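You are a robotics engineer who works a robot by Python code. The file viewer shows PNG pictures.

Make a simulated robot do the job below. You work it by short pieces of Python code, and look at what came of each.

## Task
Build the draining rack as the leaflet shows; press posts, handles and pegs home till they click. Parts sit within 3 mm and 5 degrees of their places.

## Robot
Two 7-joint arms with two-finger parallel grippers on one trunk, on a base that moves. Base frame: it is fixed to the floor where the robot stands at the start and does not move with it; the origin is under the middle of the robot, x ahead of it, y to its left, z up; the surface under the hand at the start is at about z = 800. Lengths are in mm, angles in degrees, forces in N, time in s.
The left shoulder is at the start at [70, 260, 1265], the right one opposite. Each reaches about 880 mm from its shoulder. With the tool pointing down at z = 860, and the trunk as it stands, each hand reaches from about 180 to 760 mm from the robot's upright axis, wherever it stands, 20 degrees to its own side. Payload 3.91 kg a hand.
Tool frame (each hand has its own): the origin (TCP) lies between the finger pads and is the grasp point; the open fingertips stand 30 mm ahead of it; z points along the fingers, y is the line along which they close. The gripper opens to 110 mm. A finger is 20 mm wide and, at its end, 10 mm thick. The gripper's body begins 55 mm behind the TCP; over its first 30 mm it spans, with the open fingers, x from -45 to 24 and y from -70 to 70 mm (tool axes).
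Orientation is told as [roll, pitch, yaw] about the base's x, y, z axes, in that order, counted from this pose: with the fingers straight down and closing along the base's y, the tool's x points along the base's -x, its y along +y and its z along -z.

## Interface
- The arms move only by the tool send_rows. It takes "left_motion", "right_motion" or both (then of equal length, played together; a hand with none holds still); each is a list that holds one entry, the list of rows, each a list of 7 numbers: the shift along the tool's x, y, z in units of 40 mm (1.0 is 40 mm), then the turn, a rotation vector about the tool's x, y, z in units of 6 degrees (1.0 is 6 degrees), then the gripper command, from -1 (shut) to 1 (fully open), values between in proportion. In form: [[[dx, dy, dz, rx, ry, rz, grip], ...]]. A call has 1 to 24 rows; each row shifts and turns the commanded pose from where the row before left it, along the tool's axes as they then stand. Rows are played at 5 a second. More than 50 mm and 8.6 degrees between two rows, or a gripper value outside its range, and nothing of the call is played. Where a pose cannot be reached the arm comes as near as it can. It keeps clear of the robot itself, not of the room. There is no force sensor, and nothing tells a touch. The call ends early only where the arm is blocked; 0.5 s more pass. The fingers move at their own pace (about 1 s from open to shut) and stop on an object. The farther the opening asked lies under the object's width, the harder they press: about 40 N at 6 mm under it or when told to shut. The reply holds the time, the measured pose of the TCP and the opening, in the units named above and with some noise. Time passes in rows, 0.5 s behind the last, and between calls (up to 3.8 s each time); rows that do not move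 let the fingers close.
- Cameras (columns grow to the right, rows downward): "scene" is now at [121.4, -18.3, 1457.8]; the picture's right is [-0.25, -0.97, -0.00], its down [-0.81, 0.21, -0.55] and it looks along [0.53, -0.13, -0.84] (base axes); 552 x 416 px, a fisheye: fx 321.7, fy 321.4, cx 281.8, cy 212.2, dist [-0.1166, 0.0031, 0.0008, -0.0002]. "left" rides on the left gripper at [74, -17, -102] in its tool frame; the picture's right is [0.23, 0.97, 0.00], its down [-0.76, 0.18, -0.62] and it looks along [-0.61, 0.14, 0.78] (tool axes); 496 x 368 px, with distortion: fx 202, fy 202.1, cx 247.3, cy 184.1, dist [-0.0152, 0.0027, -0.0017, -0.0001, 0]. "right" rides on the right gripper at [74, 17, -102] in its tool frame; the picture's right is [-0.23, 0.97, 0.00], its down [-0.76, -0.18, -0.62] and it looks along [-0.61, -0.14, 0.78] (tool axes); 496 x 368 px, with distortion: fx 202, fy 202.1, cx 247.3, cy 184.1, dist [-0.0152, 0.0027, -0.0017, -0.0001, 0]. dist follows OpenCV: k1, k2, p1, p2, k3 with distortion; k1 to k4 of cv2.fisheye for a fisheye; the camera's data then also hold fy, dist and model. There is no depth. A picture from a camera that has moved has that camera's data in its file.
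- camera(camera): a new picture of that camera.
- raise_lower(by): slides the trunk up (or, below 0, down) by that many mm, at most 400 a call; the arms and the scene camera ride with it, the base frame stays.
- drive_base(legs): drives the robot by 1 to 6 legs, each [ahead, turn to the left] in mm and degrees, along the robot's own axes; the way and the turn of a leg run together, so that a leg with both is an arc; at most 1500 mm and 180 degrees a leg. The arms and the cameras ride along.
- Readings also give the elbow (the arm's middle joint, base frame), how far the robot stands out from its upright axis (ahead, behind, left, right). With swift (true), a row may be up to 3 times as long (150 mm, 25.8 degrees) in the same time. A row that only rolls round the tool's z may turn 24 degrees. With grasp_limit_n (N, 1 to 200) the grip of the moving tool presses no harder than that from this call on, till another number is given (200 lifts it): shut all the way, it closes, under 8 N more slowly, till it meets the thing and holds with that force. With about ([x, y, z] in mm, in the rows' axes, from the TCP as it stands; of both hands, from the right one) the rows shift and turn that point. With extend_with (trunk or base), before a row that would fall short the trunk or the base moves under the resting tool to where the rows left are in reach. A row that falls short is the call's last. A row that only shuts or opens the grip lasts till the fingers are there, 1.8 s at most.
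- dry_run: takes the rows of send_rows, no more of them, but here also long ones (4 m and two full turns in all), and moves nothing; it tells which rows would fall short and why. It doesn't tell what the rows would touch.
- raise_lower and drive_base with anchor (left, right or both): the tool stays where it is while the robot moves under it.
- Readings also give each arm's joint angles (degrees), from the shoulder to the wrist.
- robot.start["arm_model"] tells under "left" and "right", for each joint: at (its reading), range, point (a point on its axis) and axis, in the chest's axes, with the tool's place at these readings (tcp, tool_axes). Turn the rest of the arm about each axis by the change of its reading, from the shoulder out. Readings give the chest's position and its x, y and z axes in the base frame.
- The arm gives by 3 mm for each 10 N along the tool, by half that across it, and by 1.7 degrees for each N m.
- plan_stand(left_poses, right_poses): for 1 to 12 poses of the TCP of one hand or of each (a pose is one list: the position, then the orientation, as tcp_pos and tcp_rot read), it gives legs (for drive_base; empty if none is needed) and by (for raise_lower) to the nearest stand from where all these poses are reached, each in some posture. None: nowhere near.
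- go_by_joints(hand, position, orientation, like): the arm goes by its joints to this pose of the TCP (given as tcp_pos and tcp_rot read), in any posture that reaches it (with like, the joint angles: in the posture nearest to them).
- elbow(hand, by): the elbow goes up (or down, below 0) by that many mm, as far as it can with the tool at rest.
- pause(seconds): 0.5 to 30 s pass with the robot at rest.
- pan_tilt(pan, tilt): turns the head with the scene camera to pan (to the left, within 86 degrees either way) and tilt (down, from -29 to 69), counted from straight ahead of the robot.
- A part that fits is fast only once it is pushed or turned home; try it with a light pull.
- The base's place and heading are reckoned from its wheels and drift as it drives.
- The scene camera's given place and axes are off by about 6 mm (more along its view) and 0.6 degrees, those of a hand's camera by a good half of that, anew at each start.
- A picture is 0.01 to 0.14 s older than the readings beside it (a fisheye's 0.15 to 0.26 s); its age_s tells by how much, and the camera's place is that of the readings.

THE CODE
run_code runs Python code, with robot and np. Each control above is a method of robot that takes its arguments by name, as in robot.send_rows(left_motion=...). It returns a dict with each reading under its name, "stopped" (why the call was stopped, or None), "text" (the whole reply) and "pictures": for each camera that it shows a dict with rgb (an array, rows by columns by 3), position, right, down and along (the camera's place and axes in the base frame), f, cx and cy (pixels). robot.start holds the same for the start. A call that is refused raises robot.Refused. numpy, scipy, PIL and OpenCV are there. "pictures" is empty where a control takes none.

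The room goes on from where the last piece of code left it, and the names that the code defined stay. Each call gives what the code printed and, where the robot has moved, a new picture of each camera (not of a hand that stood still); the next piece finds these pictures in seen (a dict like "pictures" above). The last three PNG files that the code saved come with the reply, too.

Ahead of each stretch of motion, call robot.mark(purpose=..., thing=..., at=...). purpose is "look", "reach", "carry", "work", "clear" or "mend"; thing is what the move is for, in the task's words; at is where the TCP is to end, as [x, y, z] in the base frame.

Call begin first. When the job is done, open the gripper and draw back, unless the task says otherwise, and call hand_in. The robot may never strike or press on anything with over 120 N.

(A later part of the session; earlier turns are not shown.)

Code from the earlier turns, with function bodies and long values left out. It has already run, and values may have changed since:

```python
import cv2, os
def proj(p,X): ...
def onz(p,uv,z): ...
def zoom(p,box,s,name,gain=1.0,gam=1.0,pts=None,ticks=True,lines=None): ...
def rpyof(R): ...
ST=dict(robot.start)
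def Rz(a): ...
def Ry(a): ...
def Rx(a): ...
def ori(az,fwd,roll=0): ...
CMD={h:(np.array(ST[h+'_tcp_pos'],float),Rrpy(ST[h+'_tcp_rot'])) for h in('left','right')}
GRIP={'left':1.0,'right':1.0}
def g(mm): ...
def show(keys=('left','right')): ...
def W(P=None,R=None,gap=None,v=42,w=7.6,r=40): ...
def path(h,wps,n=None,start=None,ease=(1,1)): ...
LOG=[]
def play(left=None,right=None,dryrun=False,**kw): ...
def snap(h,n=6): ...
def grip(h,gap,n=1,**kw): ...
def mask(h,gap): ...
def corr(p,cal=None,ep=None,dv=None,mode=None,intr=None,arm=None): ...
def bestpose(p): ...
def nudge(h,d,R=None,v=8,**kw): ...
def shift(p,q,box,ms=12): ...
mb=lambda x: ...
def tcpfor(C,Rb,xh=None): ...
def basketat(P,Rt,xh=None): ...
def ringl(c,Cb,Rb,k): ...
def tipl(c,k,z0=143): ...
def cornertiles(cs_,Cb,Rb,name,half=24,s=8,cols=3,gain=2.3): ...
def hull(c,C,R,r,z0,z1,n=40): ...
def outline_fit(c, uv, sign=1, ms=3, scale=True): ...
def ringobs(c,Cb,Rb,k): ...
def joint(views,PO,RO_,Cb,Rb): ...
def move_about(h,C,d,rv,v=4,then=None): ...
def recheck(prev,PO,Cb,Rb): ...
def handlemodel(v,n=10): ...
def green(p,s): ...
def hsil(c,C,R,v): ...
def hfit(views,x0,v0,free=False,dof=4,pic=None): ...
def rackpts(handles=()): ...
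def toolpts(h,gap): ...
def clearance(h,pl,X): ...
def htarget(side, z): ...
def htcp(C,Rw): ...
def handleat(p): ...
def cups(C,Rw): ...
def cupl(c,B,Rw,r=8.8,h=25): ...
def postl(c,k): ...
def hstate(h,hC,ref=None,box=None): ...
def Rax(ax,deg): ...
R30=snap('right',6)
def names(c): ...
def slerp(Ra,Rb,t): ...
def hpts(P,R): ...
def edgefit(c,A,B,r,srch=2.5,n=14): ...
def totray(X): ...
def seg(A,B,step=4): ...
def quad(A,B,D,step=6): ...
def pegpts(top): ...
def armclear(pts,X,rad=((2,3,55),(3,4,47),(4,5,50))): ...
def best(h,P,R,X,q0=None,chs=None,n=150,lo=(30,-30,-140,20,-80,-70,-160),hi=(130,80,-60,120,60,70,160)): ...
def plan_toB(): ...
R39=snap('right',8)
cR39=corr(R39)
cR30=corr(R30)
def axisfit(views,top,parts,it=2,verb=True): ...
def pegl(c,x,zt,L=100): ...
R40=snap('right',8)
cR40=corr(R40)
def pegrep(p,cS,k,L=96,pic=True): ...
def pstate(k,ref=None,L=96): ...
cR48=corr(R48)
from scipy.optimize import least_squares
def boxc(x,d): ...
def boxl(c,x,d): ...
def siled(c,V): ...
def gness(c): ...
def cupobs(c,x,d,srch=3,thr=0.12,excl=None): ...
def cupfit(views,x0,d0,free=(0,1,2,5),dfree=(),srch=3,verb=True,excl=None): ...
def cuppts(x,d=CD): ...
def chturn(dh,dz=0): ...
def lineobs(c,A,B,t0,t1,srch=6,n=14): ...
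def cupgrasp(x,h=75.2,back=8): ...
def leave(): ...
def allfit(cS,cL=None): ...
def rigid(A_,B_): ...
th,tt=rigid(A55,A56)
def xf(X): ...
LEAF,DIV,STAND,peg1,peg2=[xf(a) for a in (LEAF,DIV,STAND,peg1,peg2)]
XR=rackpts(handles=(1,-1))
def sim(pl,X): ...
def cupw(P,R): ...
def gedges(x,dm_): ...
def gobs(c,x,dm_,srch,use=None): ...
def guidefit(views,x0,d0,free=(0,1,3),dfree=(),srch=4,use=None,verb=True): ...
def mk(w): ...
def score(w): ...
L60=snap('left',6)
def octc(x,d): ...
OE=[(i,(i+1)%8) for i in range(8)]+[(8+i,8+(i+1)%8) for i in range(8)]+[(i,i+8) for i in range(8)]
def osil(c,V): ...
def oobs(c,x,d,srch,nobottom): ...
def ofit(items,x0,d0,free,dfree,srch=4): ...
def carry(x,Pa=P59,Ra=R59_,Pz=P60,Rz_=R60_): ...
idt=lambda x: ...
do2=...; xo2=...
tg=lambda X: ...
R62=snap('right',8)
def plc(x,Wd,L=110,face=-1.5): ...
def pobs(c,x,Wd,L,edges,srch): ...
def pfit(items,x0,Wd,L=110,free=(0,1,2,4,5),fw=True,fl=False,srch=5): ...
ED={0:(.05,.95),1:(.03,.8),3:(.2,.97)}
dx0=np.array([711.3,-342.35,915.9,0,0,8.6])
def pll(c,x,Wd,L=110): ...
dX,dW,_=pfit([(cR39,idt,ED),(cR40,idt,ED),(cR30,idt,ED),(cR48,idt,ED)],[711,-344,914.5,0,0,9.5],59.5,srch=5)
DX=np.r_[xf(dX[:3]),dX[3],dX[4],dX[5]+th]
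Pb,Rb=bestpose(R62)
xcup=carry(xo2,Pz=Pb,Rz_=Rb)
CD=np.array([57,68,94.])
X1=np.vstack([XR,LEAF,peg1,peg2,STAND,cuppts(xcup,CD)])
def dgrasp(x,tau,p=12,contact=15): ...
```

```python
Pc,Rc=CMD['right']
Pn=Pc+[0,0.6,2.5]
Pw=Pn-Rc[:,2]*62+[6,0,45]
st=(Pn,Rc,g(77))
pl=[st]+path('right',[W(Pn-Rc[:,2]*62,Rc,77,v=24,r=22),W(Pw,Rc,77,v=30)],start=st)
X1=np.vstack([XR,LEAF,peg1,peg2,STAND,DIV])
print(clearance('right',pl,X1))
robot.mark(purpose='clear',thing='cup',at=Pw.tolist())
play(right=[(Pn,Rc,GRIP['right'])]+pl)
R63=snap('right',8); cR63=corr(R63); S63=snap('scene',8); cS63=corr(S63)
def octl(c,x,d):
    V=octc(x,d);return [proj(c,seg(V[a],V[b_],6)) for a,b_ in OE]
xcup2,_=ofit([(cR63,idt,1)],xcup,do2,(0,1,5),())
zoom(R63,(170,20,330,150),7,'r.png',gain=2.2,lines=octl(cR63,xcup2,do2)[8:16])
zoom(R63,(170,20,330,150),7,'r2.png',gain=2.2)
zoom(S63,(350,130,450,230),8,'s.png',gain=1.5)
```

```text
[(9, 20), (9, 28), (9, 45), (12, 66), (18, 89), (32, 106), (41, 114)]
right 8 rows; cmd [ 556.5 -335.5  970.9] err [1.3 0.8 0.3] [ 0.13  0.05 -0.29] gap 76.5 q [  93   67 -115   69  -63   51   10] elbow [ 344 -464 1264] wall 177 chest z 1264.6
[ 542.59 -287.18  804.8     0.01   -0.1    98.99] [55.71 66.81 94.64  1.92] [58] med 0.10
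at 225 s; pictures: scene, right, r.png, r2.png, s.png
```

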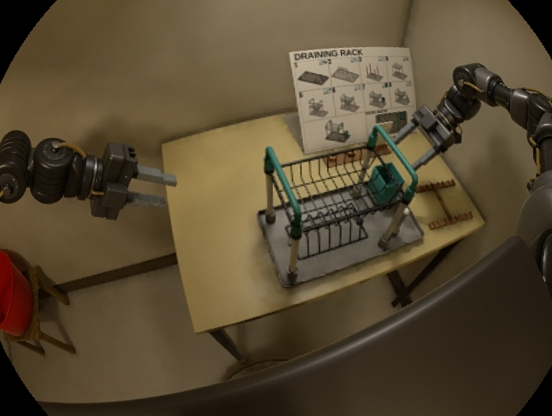

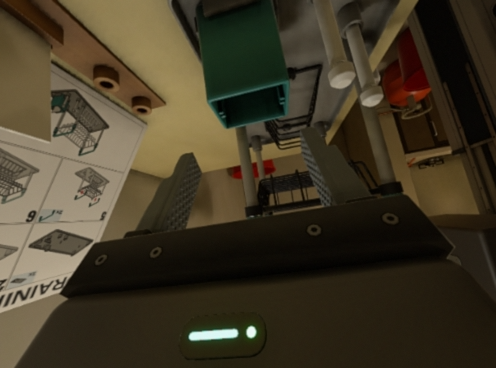

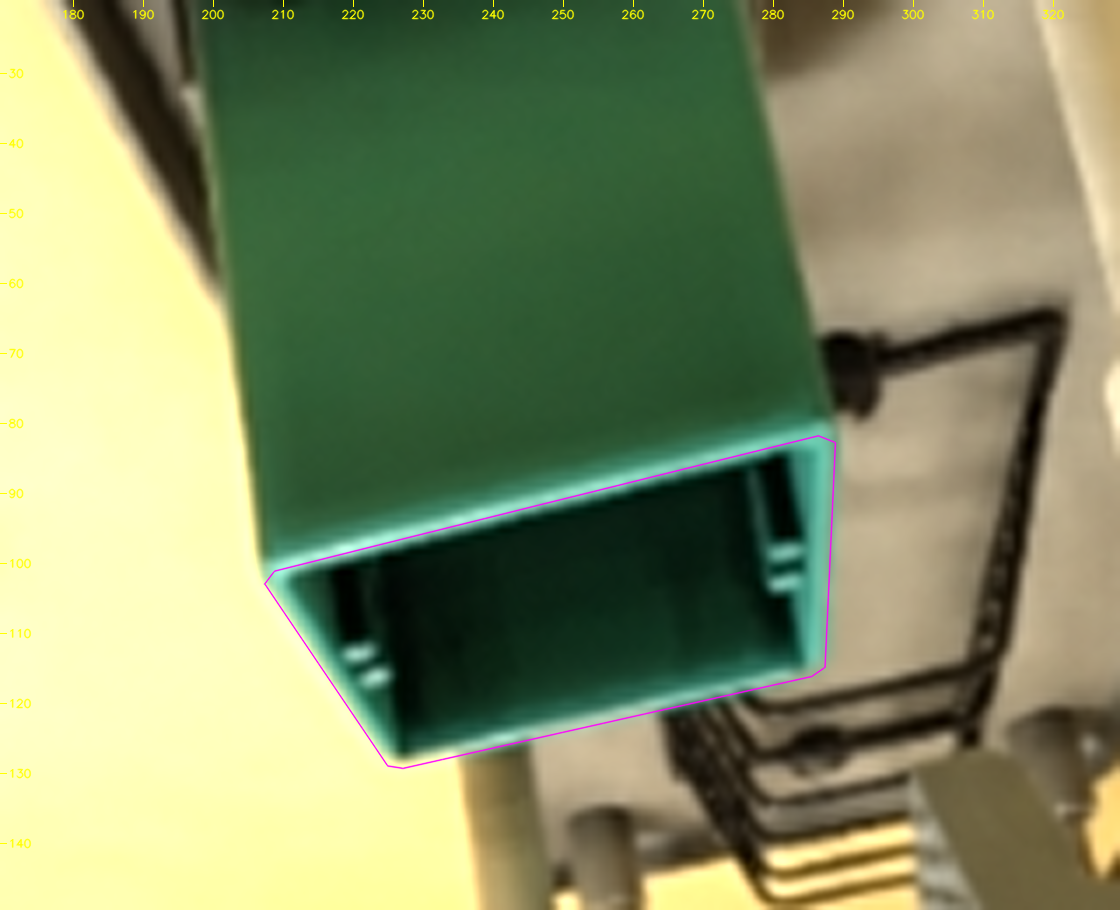

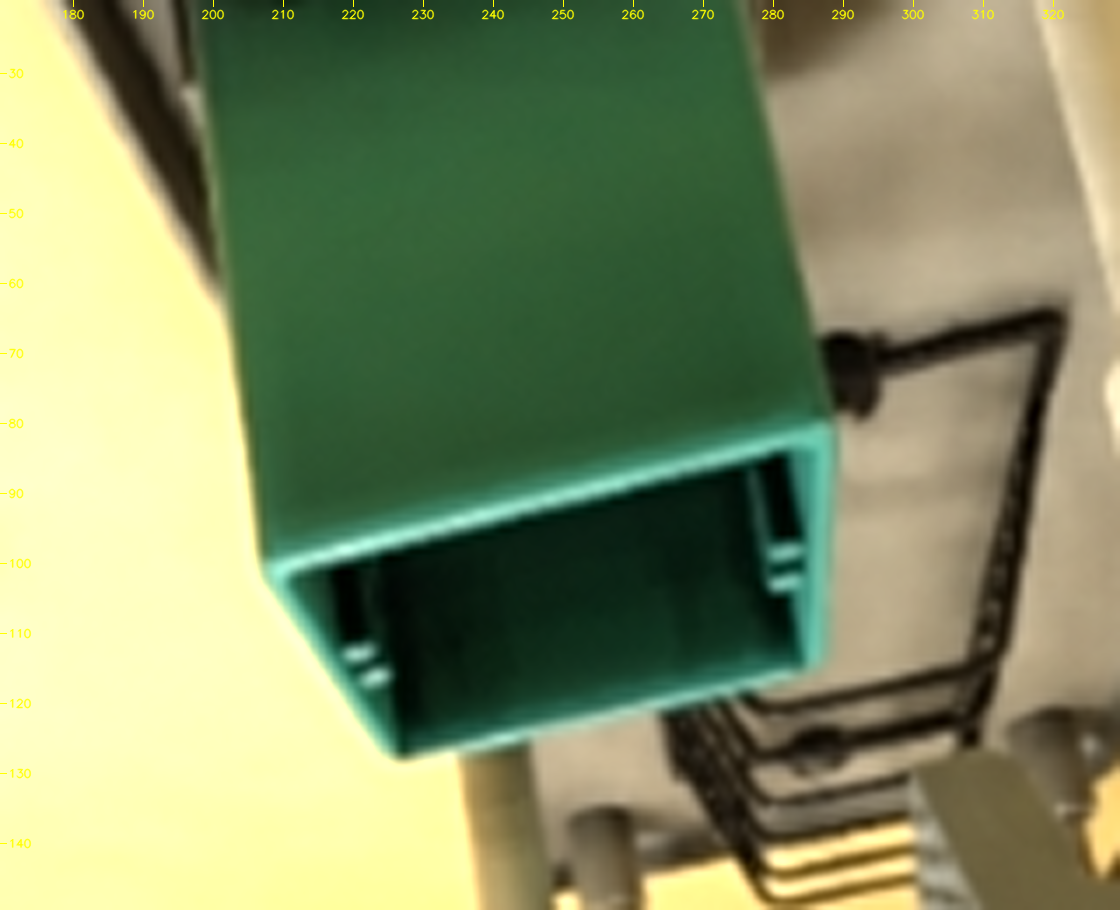

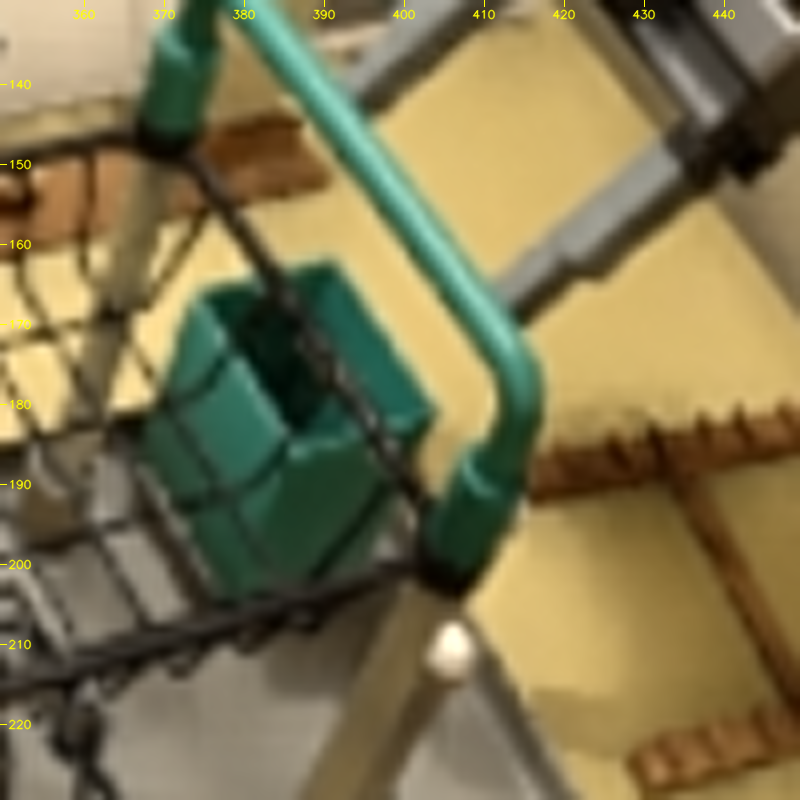

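```python
tcup=lambda X:(np.ravel(X)-np.r_[xcup2[:2],0])@Rz(xcup2[5]-90)
ribs=[(220.7,112.8),(223,116.2),(281.7,98.4),(281.4,102.9)]
for z in (898,896,894):
    print(z,[tcup(onz(cR63,u_,z))[:2].round(1).tolist() for u_ in ribs],'rim in',[tcup(onz(cR63,u_,z))[:2].round(1).tolist() for u_ in ((212.3,101.3),(284.6,83.3),(284.4,114.4),(226.5,126.2))],'rim out',[tcup(onz(cR63,u_,z))[:2].round(1).tolist() for u_ in ((248,88.3),(255,122.3),(288.3,98),(216.5,115))])
dX2,dW2,_=pfit([(cR63,idt,{0:(.05,.95),3:(.2,.97)})],DX,dW,free=(0,2),fw=False)
DX=np.array([713.5,-340.8,916.3,0,0,10.5])
P,R=dgrasp(DX,42,p=8)
X1=np.vstack([XR,LEAF,peg1,peg2,STAND,DIV,cuppts(xcup,CD)])
Pc,Rc=CMD['right']
pl=path('right',[W([610,-352,992],slerp(Rc,R,0.55),r=50,w=8),W(P-R[:,2]*62,R,78,w=8)])
sim(pl,X1)
play(right=pl,dryrun=True)
```

```text
898 [[28.5, -4.5], [28.3, 2.2], [-28.0, -4.3], [-27.7, 3.0]] rim in [[29.5, -24.5], [-30.4, -24.6], [-30.6, 26.4], [30.8, 23.5]] rim out [[-1.7, -29.6], [0.7, 29.2], [-33.9, -2.5], [33.2, -2.5]]
896 [[29.2, -1.1], [29.0, 5.7], [-28.3, -0.9], [-28.0, 6.5]] rim in [[30.3, -21.6], [-30.8, -21.6], [-31.0, 30.4], [31.6, 27.4]] rim out [[-1.5, -26.8], [0.9, 33.2], [-34.3, 0.9], [34.1, 0.9]]
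894 [[30.0, 2.2], [29.8, 9.3], [-28.7, 2.4], [-28.4, 10.0]] rim in [[31.1, -18.6], [-31.2, -18.7], [-31.4, 34.4], [32.4, 31.4]] rim out [[-1.4, -23.9], [1.2, 37.3], [-34.8, 4.4], [35.0, 4.3]]
plate [ 714.67 -340.81  914.      0.     -0.84   12.05] W 60.64 L 110.00 [20] med 0.25
[ 560. -337.  972.] [ -0. -42.  96.] (44, 114) [[  93.   69. -113.   71.  -62.   49.   14.]] [0.] elbow [ 336. -474. 1260.] [245, 227, 202] 143
[ 567. -339.  975.] [ -0. -42.  90.] (47, 113) [[  91.   72. -109.   73.  -58.   46.   21.]] [0.] elbow [ 322. -484. 1257.] [251, 232, 204] 141
[ 575. -341.  978.] [ -0. -42.  82.] (50, 109) [[  88.   75. -105.   77.  -54.   41.   31.]] [0.] elbow [ 306. -495. 1253.] [259, 236, 205] 141
[ 584. -344.  982.] [ -0. -42.  74.] (53, 105) [[  86.   77. -102.   80.  -49.   36.   40.]] [0.] elbow [ 291. -503. 1251.] [265, 237, 204] 142
[ 593. -346.  984.] [ -0. -42.  67.] (56, 102) [[  85.   79. -100.   84.  -45.   31.   49.]] [0.] elbow [ 280. -509. 1250.] [271, 235, 201] 143
[ 602. -348.  986.] [ -0. -42.  59.] (58, 99) [[ 83.  81. -98.  87. -41.  25.  58.]] [0.] elbow [ 271. -514. 1250.] [275, 231, 195] 140
[ 611. -350.  987.] [ -0. -42.  51.] (59, 96) [[ 82.  81. -97.  90. -37.  19.  66.]] [0.] elbow [ 266. -516. 1249.] [277, 225, 186] 138
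[ 621. -351.  986.] [ -0. -42.  43.] (60, 94) [[ 82.  82. -97.  92. -35.  12.  73.]] [0.] elbow [ 264. -517. 1248.] [277, 216, 175] 138
[ 631. -351.  984.] [ -0. -42.  35.] (63, 95) [[ 81.  81. -97.  94. -33.   5.  80.]] [0.] elbow [ 267. -516. 1247.] [276, 206, 163] 138
[ 641. -351.  980.] [  0. -42.  28.] (57, 97) [[ 80.  80. -97.  95. -32.  -2.  87.]] [0.] elbow [ 273. -513. 1245.] [272, 194, 148] 140
[ 652. -350.  976.] [  0. -42.  20.] (52, 91) [[ 80.  79. -96.  96. -32.  -9.  95.]] [0.] elbow [ 282. -508. 1242.] [267, 181, 132] 144
[ 661. -350.  973.] [  0. -42.  14.] (47, 87) [[ 79.  77. -96.  96. -32. -15. 100.]] [0.] elbow [ 291. -502. 1240.] [261, 170, 119] 148
[ 665. -350.  971.] [ -0. -42.  11.] (45, 84) [[ 79.  76. -96.  96. -33. -17. 103.]] [0.] elbow [ 297. -499. 1239.] [257, 165, 112] 150
13 rows: every row is in reach
at 225 s; pictures: scene
```

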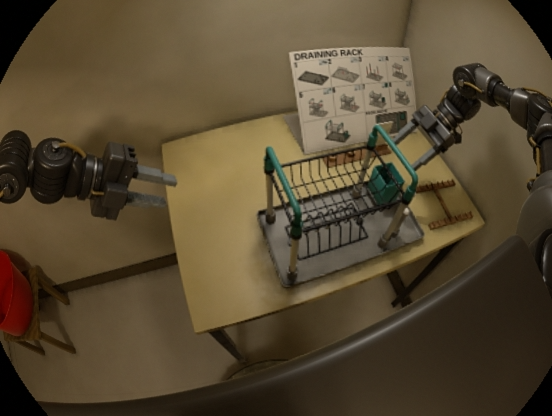

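```python
robot.mark(purpose='reach',thing='divider',at=P.tolist())
play(right=pl)
R64=snap('right',8); cR64=corr(R64); S64=snap('scene',8); cS64=corr(S64)
def oldc(c):
    d=dict(c);d['position']=xf(c['position'])
    for k in ('right','down','along'): d[k]=Rz(th)@np.array(c[k])
    return d
dX3,dW3,_=pfit([(cR64,idt,ED)],DX,60.3,free=(0,1,2),fw=False,srch=4)
zoom(R64,(170,0,330,190),5.5,'r.png',gain=1.6,lines=pll(cR64,dX3,dW3))
zoom(R64,(170,0,330,190),5.5,'r2.png',gain=1.6)
```

```text
right 13 rows; cmd [ 664.8 -349.8  971.2] err [0.4 1.1 0.5] [-0.2   0.27  0.17] gap 77.7 q [  82   76 -100   96  -33  -17  104] elbow [ 299 -499 1240] wall 150 chest z 1264.8
plate [ 712.34 -340.5   915.46    0.      0.     10.5 ] W 60.30 L 110.00 [42] med 0.15
at 228 s; pictures: scene, right, r.png, r2.png
```

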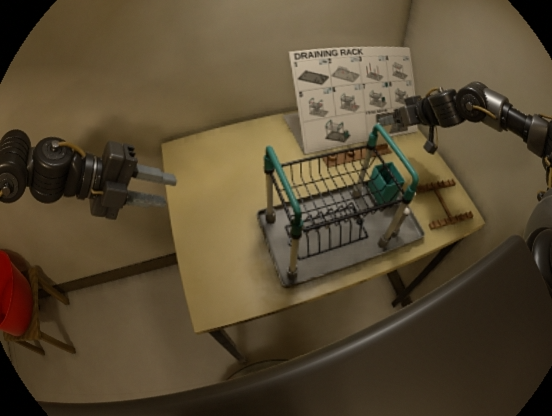

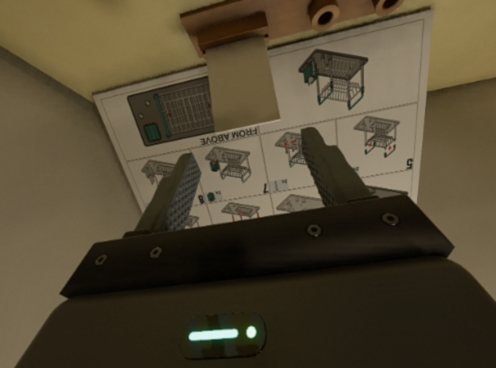

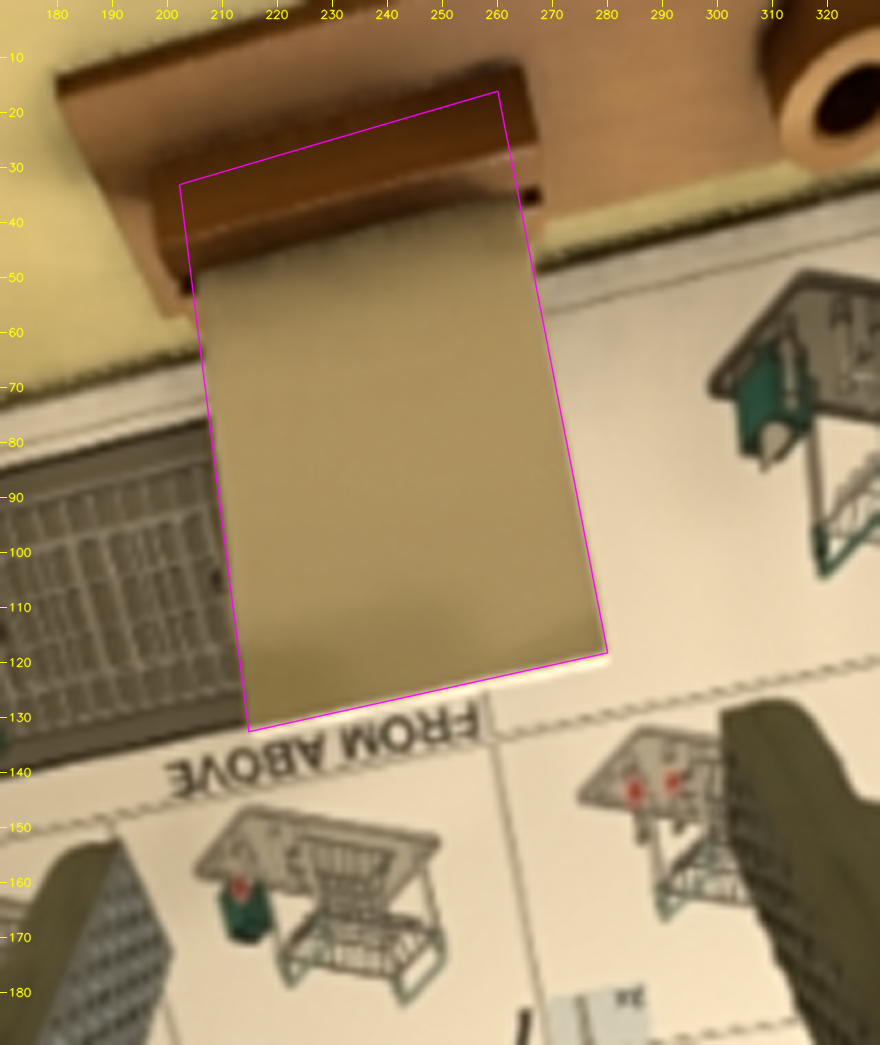

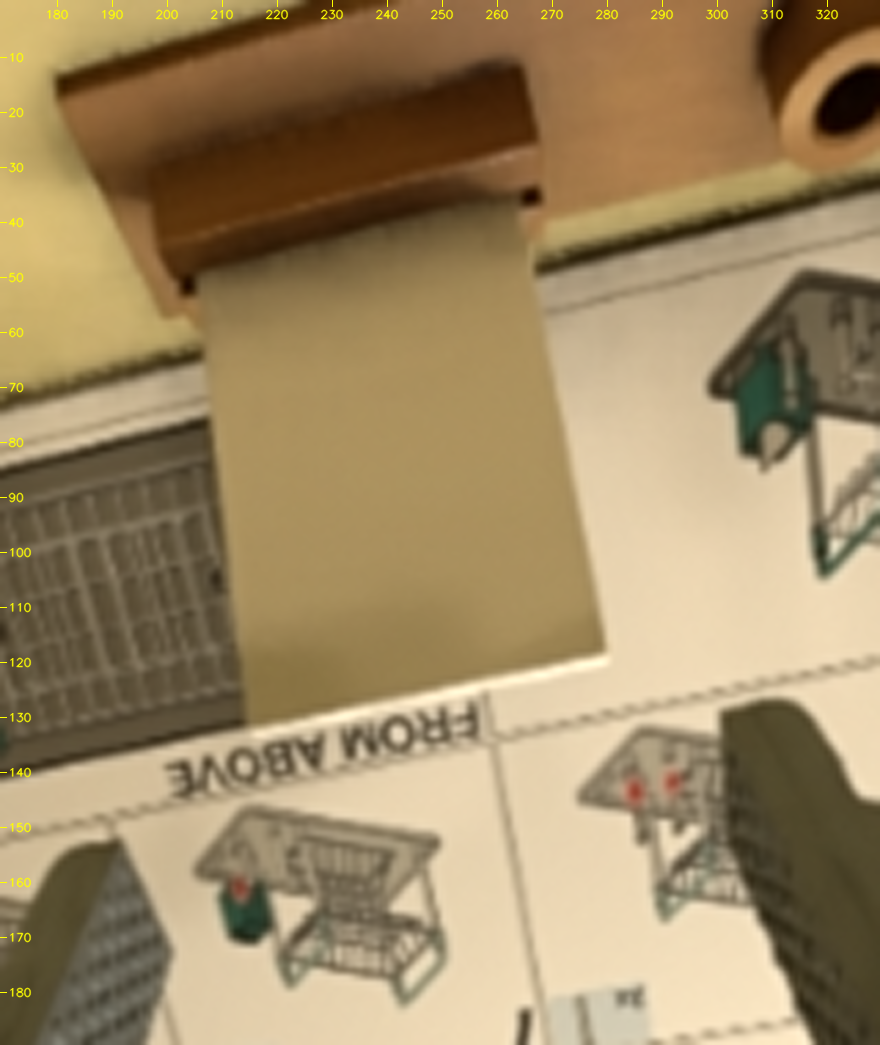

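```python
ES={1:(.03,.8),3:(.2,.97)}
its=[(cR64,idt,ED),(cR63,idt,{0:(.05,.95),3:(.2,.97)}),(oldc(cR39),idt,ES),(oldc(cR40),idt,ES),(oldc(cR30),idt,ED)]
dX4,dW4,_=pfit(its,dX3,60.3,free=(0,1,2,4,5),srch=4)
dX5,dW5,_=pfit(its[:2],dX3,60.3,free=(0,1,2,4,5),srch=4)
dX6,dW6,_=pfit(its[:1],dX3,60.3,free=(0,1,2,4,5),fw=False,srch=4)
dX7,dW7,_=pfit(its[:1],dX3,60.3,free=(0,1,2,3,4),fw=False,srch=4)
# the stand's own direction and the slot's place
a,b_=onz(cR64,(199.3,43.6),820).ravel(),onz(cR64,(267.3,25.7),820).ravel();print('rail edge',a,b_,np.degrees(np.arctan2(*(b_-a)[[1,0]]))-90)
for z in (818,820,822): print(z,'slot ends',onz(cR64,(203.6,51.6),z).ravel(),onz(cR64,(266.2,35.3),z).ravel())
zoom(R63,(0,0,130,160),6,'r.png',gain=2.0,lines=pll(cR63,dX4,dW4))
```

```text
plate [ 714.89 -340.45  914.25    0.     -1.3    10.92] W 61.51 L 110.00 [41, 20, 23, 14, 30] med 0.29
plate [ 714.79 -340.4   914.11    0.     -1.62   10.97] W 61.69 L 110.00 [42, 20] med 0.19
plate [ 711.62 -340.5   915.82    0.     -0.78    9.56] W 60.30 L 110.00 [42] med 0.10
plate [ 711.43 -340.71  915.95    0.18   -0.93   10.5 ] W 60.30 L 110.00 [42] med 0.11
rail edge [ 714.14 -374.35  820.  ] [ 703.23 -306.55  820.  ] 9.143744583726658
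818 slot ends [ 726.22 -372.22  818.  ] [ 715.37 -306.    818.  ]
820 slot ends [ 724.18 -372.03  820.  ] [ 713.46 -306.54  820.  ]
822 slot ends [ 722.15 -371.84  822.  ] [ 711.54 -307.08  822.  ]
at 228 s; pictures: r.png
```

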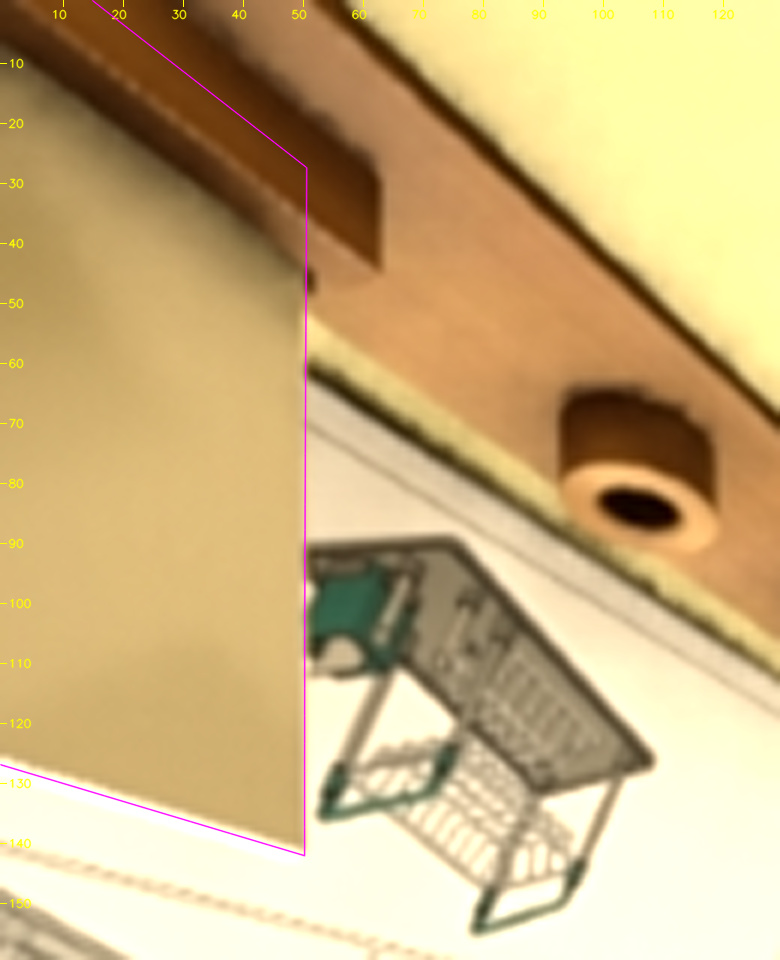

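```python
DX=np.array([715,-340.4,914.2,0,0,9.6])
P,R=dgrasp(DX,42,p=8,contact=15)
robot.mark(purpose='reach',thing='divider',at=P.tolist())
play(right=path('right',[W(P,R,74,v=22)]))
R65=snap('right',8); cR65=corr(R65)
dY,dWY,_=pfit([(cR65,idt,ED),(cR64,idt,ED)],DX,61.5,free=(0,1,2,4,5),srch=5)
dY2,dWY2,_=pfit([(cR65,idt,ED),(cR64,idt,ED),(cR63,idt,{3:(.2,.97)})],DX,61.5,free=(0,1,2,5),srch=5)
Pb,Rb=bestpose(R65);print('top in tool',Rb.T@(dY2[:3]-Pb),rpyof(Rb))
zoom(R65,(160,0,340,200),5,'r.png',gain=1.6,lines=pll(cR65,dY2,dWY2))
```

```text
right 5 rows; cmd [ 707.1 -341.7  923. ] err [ 0.8 -2.1  1.6] [-0.27  0.26  0.3 ] gap 74.6 q [  76   68 -100   84  -26  -14  102] elbow [ 339 -467 1219] wall 175 chest z 1264.8
plate [ 712.24 -341.    915.52    0.     -0.58    9.45] W 60.22 L 110.00 [41, 42] med 0.29
plate [ 713.54 -340.81  915.02    0.      0.      8.79] W 60.46 L 110.00 [41, 42, 14] med 0.30
top in tool [ 1.49  1.82 11.4 ] [ -0.42 -41.72  10.21]
at 229 s; pictures: scene, right, r.png
```

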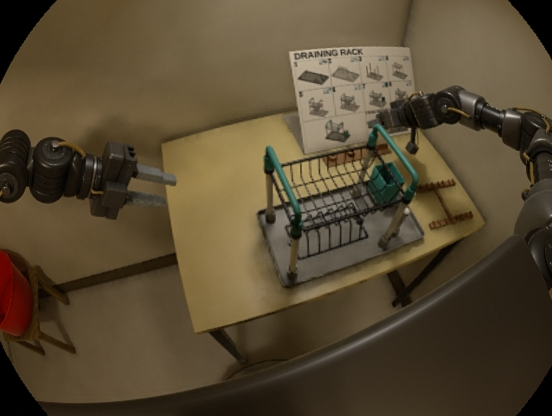

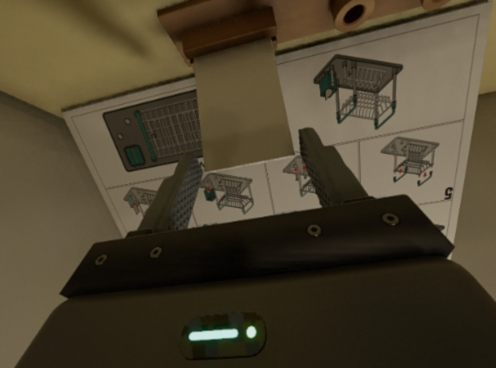

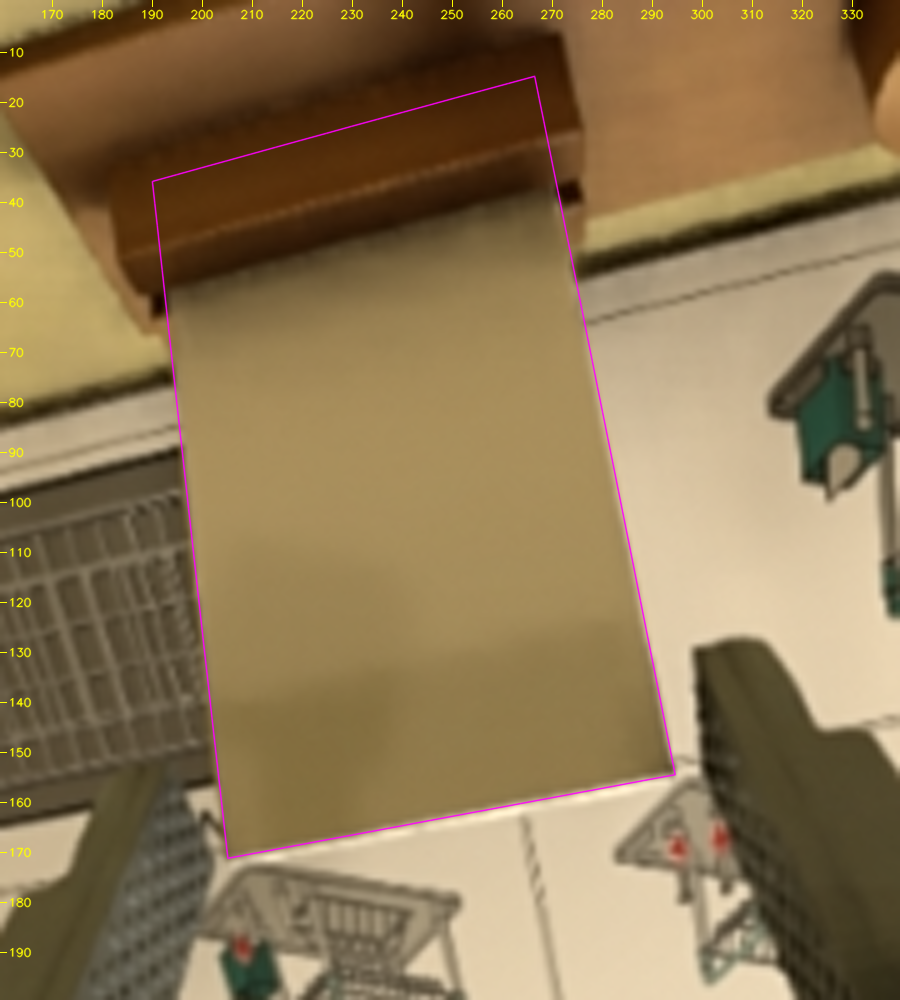

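```python
Pc,Rc=CMD['right']
nudge('right',Rc[:,1]*1.6+np.array([-1.0,-0.2,-1.0]),R=Rz(-0.6)@Rc,v=4)
R66=snap('right',6); cR66=corr(R66)
dZ,_,_=pfit([(cR66,idt,ED)],dY2,dWY2,free=(0,1,2),fw=False,srch=4)
Pb,Rb=bestpose(R66);print('top in tool',Rb.T@(dZ[:3]-Pb),rpyof(Rb))
assert abs((Rb.T@(dZ[:3]-Pb))[1])<1.5
grip('right',0,grasp_limit_n=18)
R67=snap('right',8); cR67=corr(R67)
dZ2,_,_=pfit([(cR67,idt,ED)],dZ,dWY2,free=(0,1,2,3,4,5),fw=False,srch=4)
dZ3,_,_=pfit([(cR67,idt,ED)],dZ,dWY2,free=(0,1,2),fw=False,srch=4)
Pb,Rb=bestpose(R67);print('top in tool',Rb.T@(dZ2[:3]-Pb),Rb.T@(dZ3[:3]-Pb),rpyof(Rb))
zoom(R67,(160,0,340,200),5,'r.png',gain=1.6,lines=pll(cR67,dZ3,dWY2))
```

```text
right 71 rows; cmd [ 705.8 -340.4  922. ] err [-17.6   0.6   5.3] [  5.67 -76.37  -2.24] gap 74.6 q [ 73  26   5   5  -1 -99 -23] elbow [ 464 -268 1194] wall 353 chest z 1264.9
plate [ 713.97 -339.46  919.5     0.      0.      8.79] W 60.46 L 110.00 [42] med 0.30
top in tool [-26.32  -3.74  -1.23] [ 5.34 19.28 10.17]
Traceback (most recent call last):
  File "code167", line 6, in <module>
    assert abs((Rb.T@(dZ[:3]-Pb))[1])<1.5
           ^^^^^^^^^^^^^^^^^^^^^^^^^^^^^^
AssertionError
at 247 s; pictures: scene, right
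```

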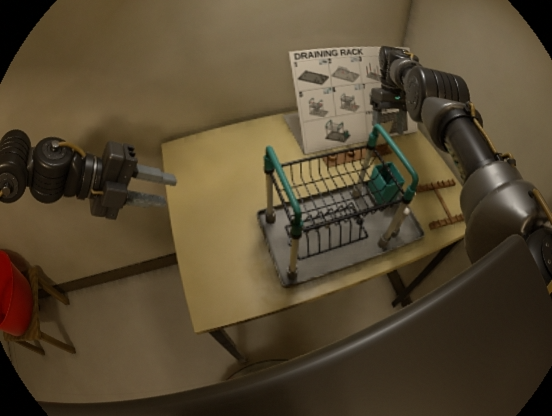

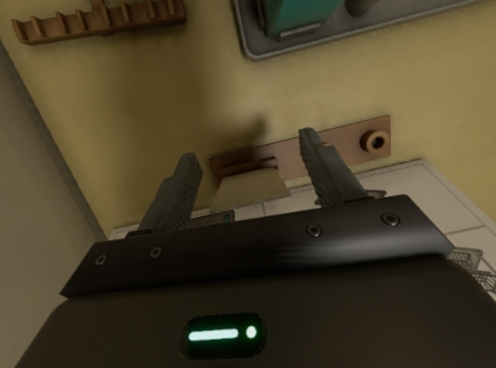

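```python
show()
print(ST['stopped']); print({k:ST[k] for k in ST if 'allow' in k})
print(type(LOG[-1]), len(LOG))
for l in LOG[-3:]: print(str(l)[:900]); print('--')
S68=snap('scene',8); R68=snap('right',8); L68=snap('left',8)
zoom(S68,(280,20,500,240),5,'s.png',gain=1.4)
zoom(S64,(280,20,500,240),5,'s0.png',gain=1.4)
zoom(L68,(260,0,496,200),4.5,'l.png',gain=1.8)
print('leaflet left top',shift(S64,S68,(285,45,325,100)),'leaflet bottom left',shift(S64,S68,(298,110,345,152)),'leaflet bottom right',shift(S64,S68,(405,128,425,140),ms=5),'cup',shift(S64,S68,(365,160,400,200)),'stand',shift(S64,S68,(322,148,362,168)),'post stand',shift(S64,S68,(425,178,445,195),ms=5))
```

```text
t 246.5 stopped None base [-17.4, 63.4, 12.2] chest [-20.0, 66.8, 1264.9]
  left [430.9, 205.3, 1079.7] [47.6, -6.5, -159.0] gap 34.3 q [97.5, 36.1, -102.7, 119.2, -32.0, 4.3, 6.5] elbow [263.1, 598.2, 1301.1] wall 1239
  right [688.2, -339.8, 927.3] [5.4, 19.3, 10.1] gap 74.6 q [72.9, 26.5, 4.7, 4.6, -1.3, -99.0, -22.9] elbow [464.5, -268.1, 1193.8] wall 353
None
{"left joints allow a turn about the tool's z of": [180.0, -170.0], "right joints allow a turn about the tool's z of": [10.0, -160.0]}
<class 'str'> 99
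time_s: 236.1
left_tcp_pos: [431.0, 205.4, 1079.7]
left_tcp_rot: [47.6, -6.5, -159.0]
left_finger_gap: 34.3
left_joint angles: [97.5, 36.1, -102.7, 119.3, -32.0, 4.3, 6.6]
left_elbow: [263.1, 598.2, 1301.1]
right_tcp_pos: [708.2, -341.2, 923.3]
right_tcp_rot: [4.3, 4.2, 9.6]
right_finger_gap: 74.6
right_joint angles: [73.4, 32.9, 3.7, 2.7, -51.8, -81.2, 20.9]
right_elbow: [452.6, -307.5, 1201.2]
right joints allow a turn about the tool's z of: [150.0, -190.0]
trunk travel left (down, up): [-775.0, 165.0]
robot x, y, heading: [-17.4, 63.4, 12.2]
stands out: [688.0, 284.0, 530.0, 641.0]
chest position: [-19.8, 66.9, 1264.6]
chest axes: [[0.9773, 0.2117, -0.0003], [-0.2117, 0.9773, 0.0], [0.0003, 0.0, 1.0]]
head pan, tilt: [-22.1, 55.9]
--
time_s: 241.1
left_tcp_pos: [430.9, 205.3, 1079.7]
left_tcp_rot: [47.6, -6.4, -159.0]
left_finger_gap: 34.3
left_joint angles: [97.5, 36.1, -102.7, 119.2, -32.0, 4.3, 6.5]
left_elbow: [263.1, 598.2, 1301.1]
right_tcp_pos: [691.5, -342.0, 926.6]
right_tcp_rot: [5.5, 18.2, 10.2]
right_finger_gap: 74.6
right_joint angles: [71.7, 26.4, 5.8, 7.0, -1.0, -99.5, -23.3]
right_elbow: [463.1, -270.9, 1185.5]
right joints allow a turn about the tool's z of: [200.0, -150.0]
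trunk travel left (down, up): [-775.0, 165.0]
robot x, y, heading: [-17.4, 63.4, 12.2]
stands out: [728.0, 284.0, 529.0, 624.0]
chest position: [-20.0, 66.8, 1264.9]
chest axes: [[0.9773, 0.2117, -0.0002], [-0.2117, 0.9773, 0.0001], [0.0002, -0.0001, 1.0]]
head pan, tilt: [-22.1, 55.9]
--
time_s: 246.5
left_tcp_pos: [430.9, 205.3, 1079.7]
left_tcp_rot: [47.6, -6.5, -159.0]
left_finger_gap: 34.3
left_joint angles: [97.5, 36.1, -102.7, 119.2, -32.0, 4.3, 6.5]
left_elbow: [263.1, 598.2, 1301.1]
right_tcp_pos: [688.2, -339.8, 927.3]
right_tcp_rot: [5.4, 19.3, 10.1]
right_finger_gap: 74.6
right_joint angles: [72.9, 26.5, 4.7, 4.6, -1.3, -99.0, -22.9]
right_elbow: [464.5, -268.1, 1193.8]
right joints allow a turn about the tool's z of: [10.0, -160.0]
trunk travel left (down, up): [-774.0, 166.0]
robot x, y, heading: [-17.4, 63.4, 12.2]
stands out: [728.0, 284.0, 529.0, 623.0]
chest position: [-20.0, 66.8, 1264.9]
chest axes: [[0.9773, 0.2117, -0.0002], [-0.2117, 0.9773, 0.0001], [0.0002, 0.0, 1.0]]
head pan, tilt: [-22.1, 55.9]
--
leaflet left top (array([-0.02,  0.02]), 1.0) leaflet bottom left (array([0.01, 0.01]), 1.0) leaflet bottom right (array([ 0.16, -0.01]), 0.76) cup (array([-0.02,  0.07]), 0.9) stand (array([-0.04,  0.02]), 1.0) post stand (array([-0.09, -0.13]), 0.95)
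at 247 s; pictures: s.png, s0.png, l.png
```

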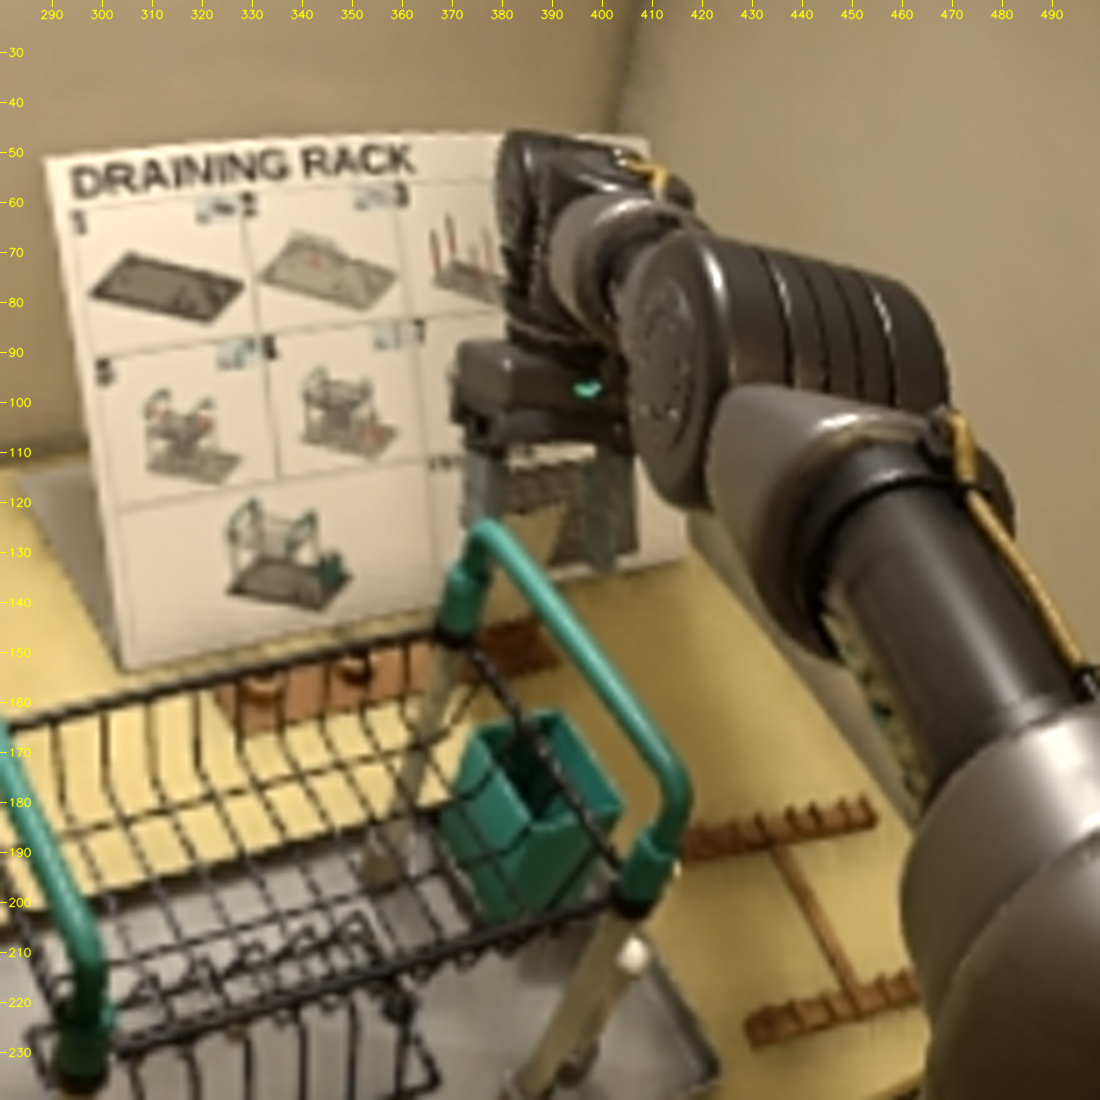

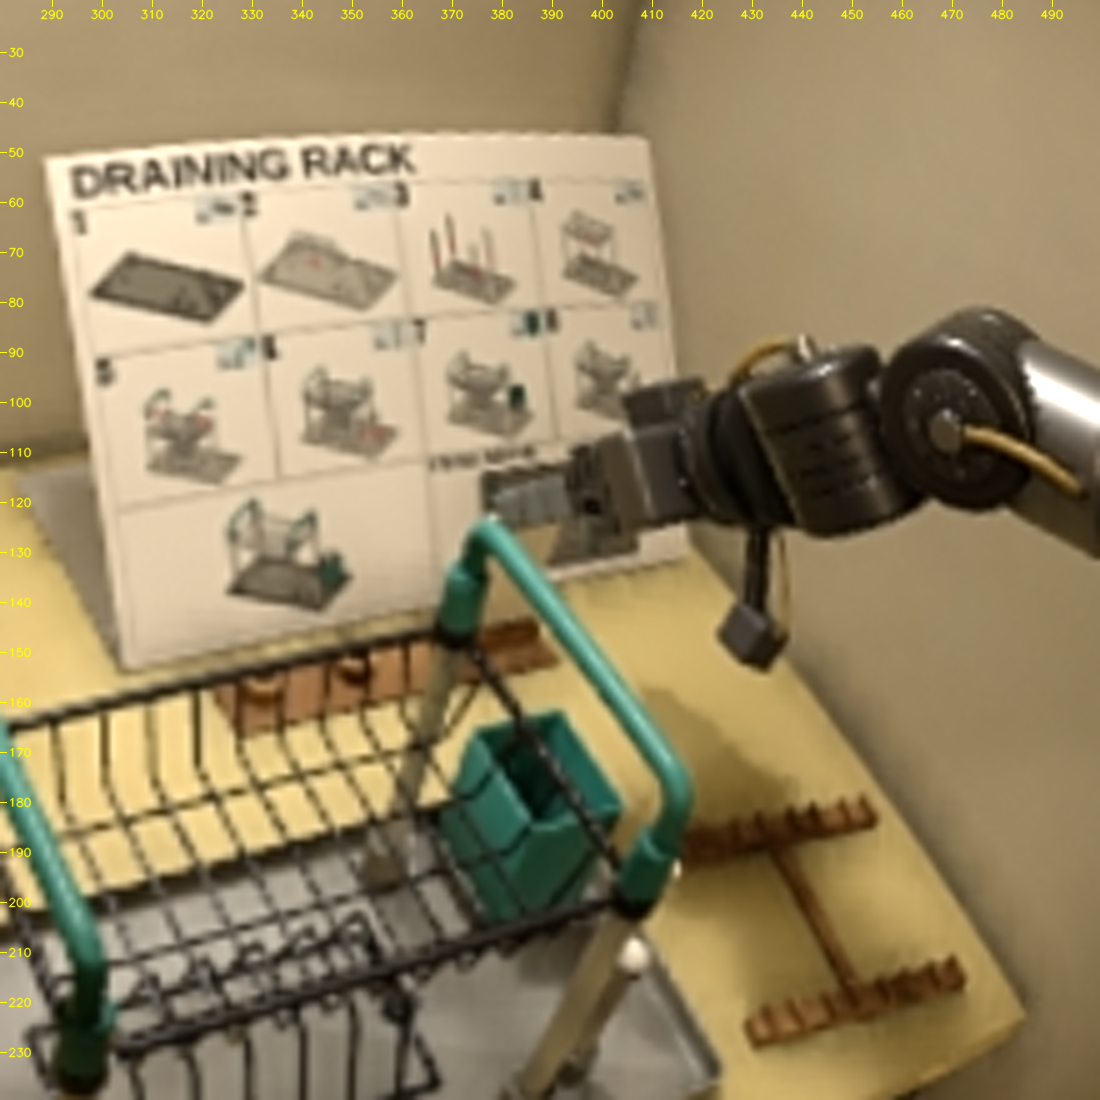

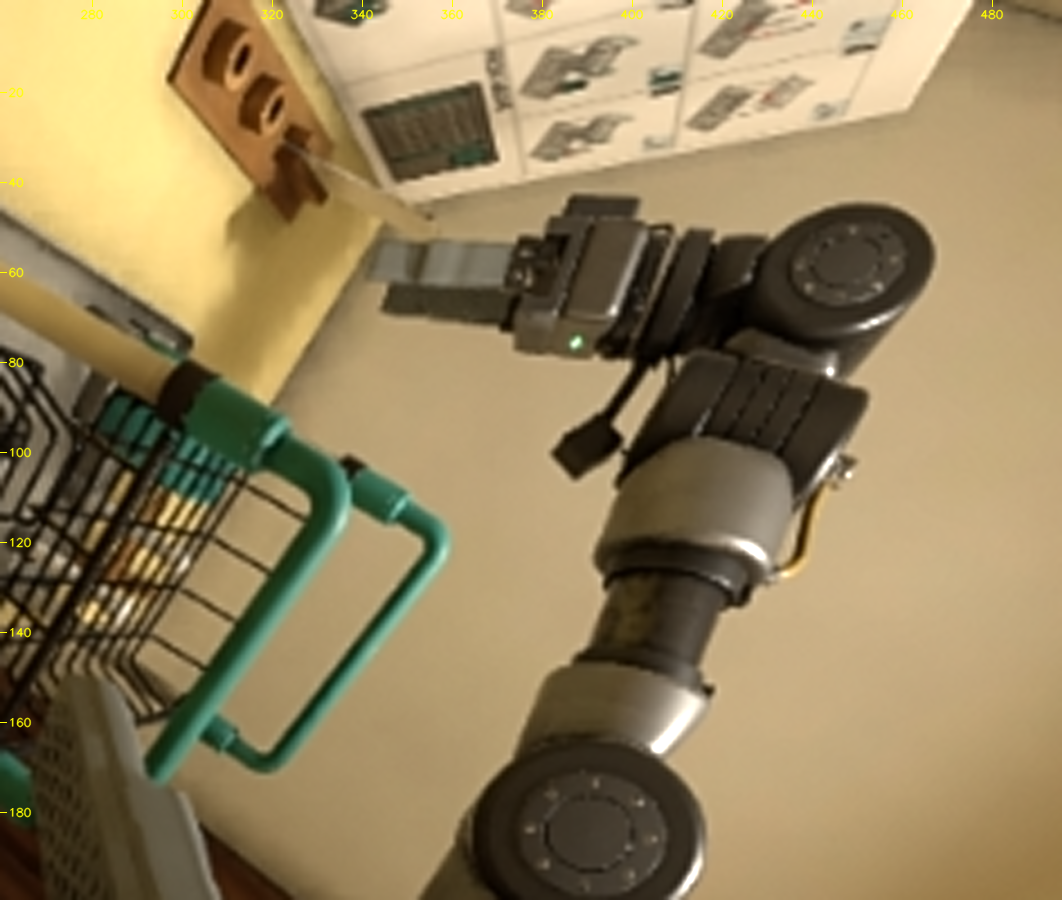

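```python
for l in LOG[-3:]: print(l[880:]); print('--')
r_=robot.dry_run(right_motion=[[[0,0,0,0,0,0,float(GRIP['right'])]]]);print(r_['text'])
cR68=corr(R68)
dQ,_,_=pfit([(cR68,idt,{1:(.25,.8),3:(.2,.75)})],dY2,dWY2,free=(1,),fw=False,srch=4)
print('before',dY2)
zoom(R68,(190,130,320,225),8,'r.png',gain=1.6,lines=pll(cR68,dY2,dWY2))
zoom(L68,(300,15,370,70),14,'l.png',gain=1.5)
zoom(L60,(300,15,370,70),14,'l0.png',gain=1.5)
```

```text
--

--

--
every row is in reach
plate [ 713.54 -339.17  915.02    0.      0.      8.79] W 60.46 L 110.00 [28] med 0.60
before [ 713.54 -340.81  915.02    0.      0.      8.79]
at 247 s; pictures: scene, r.png, l.png, l0.png
```

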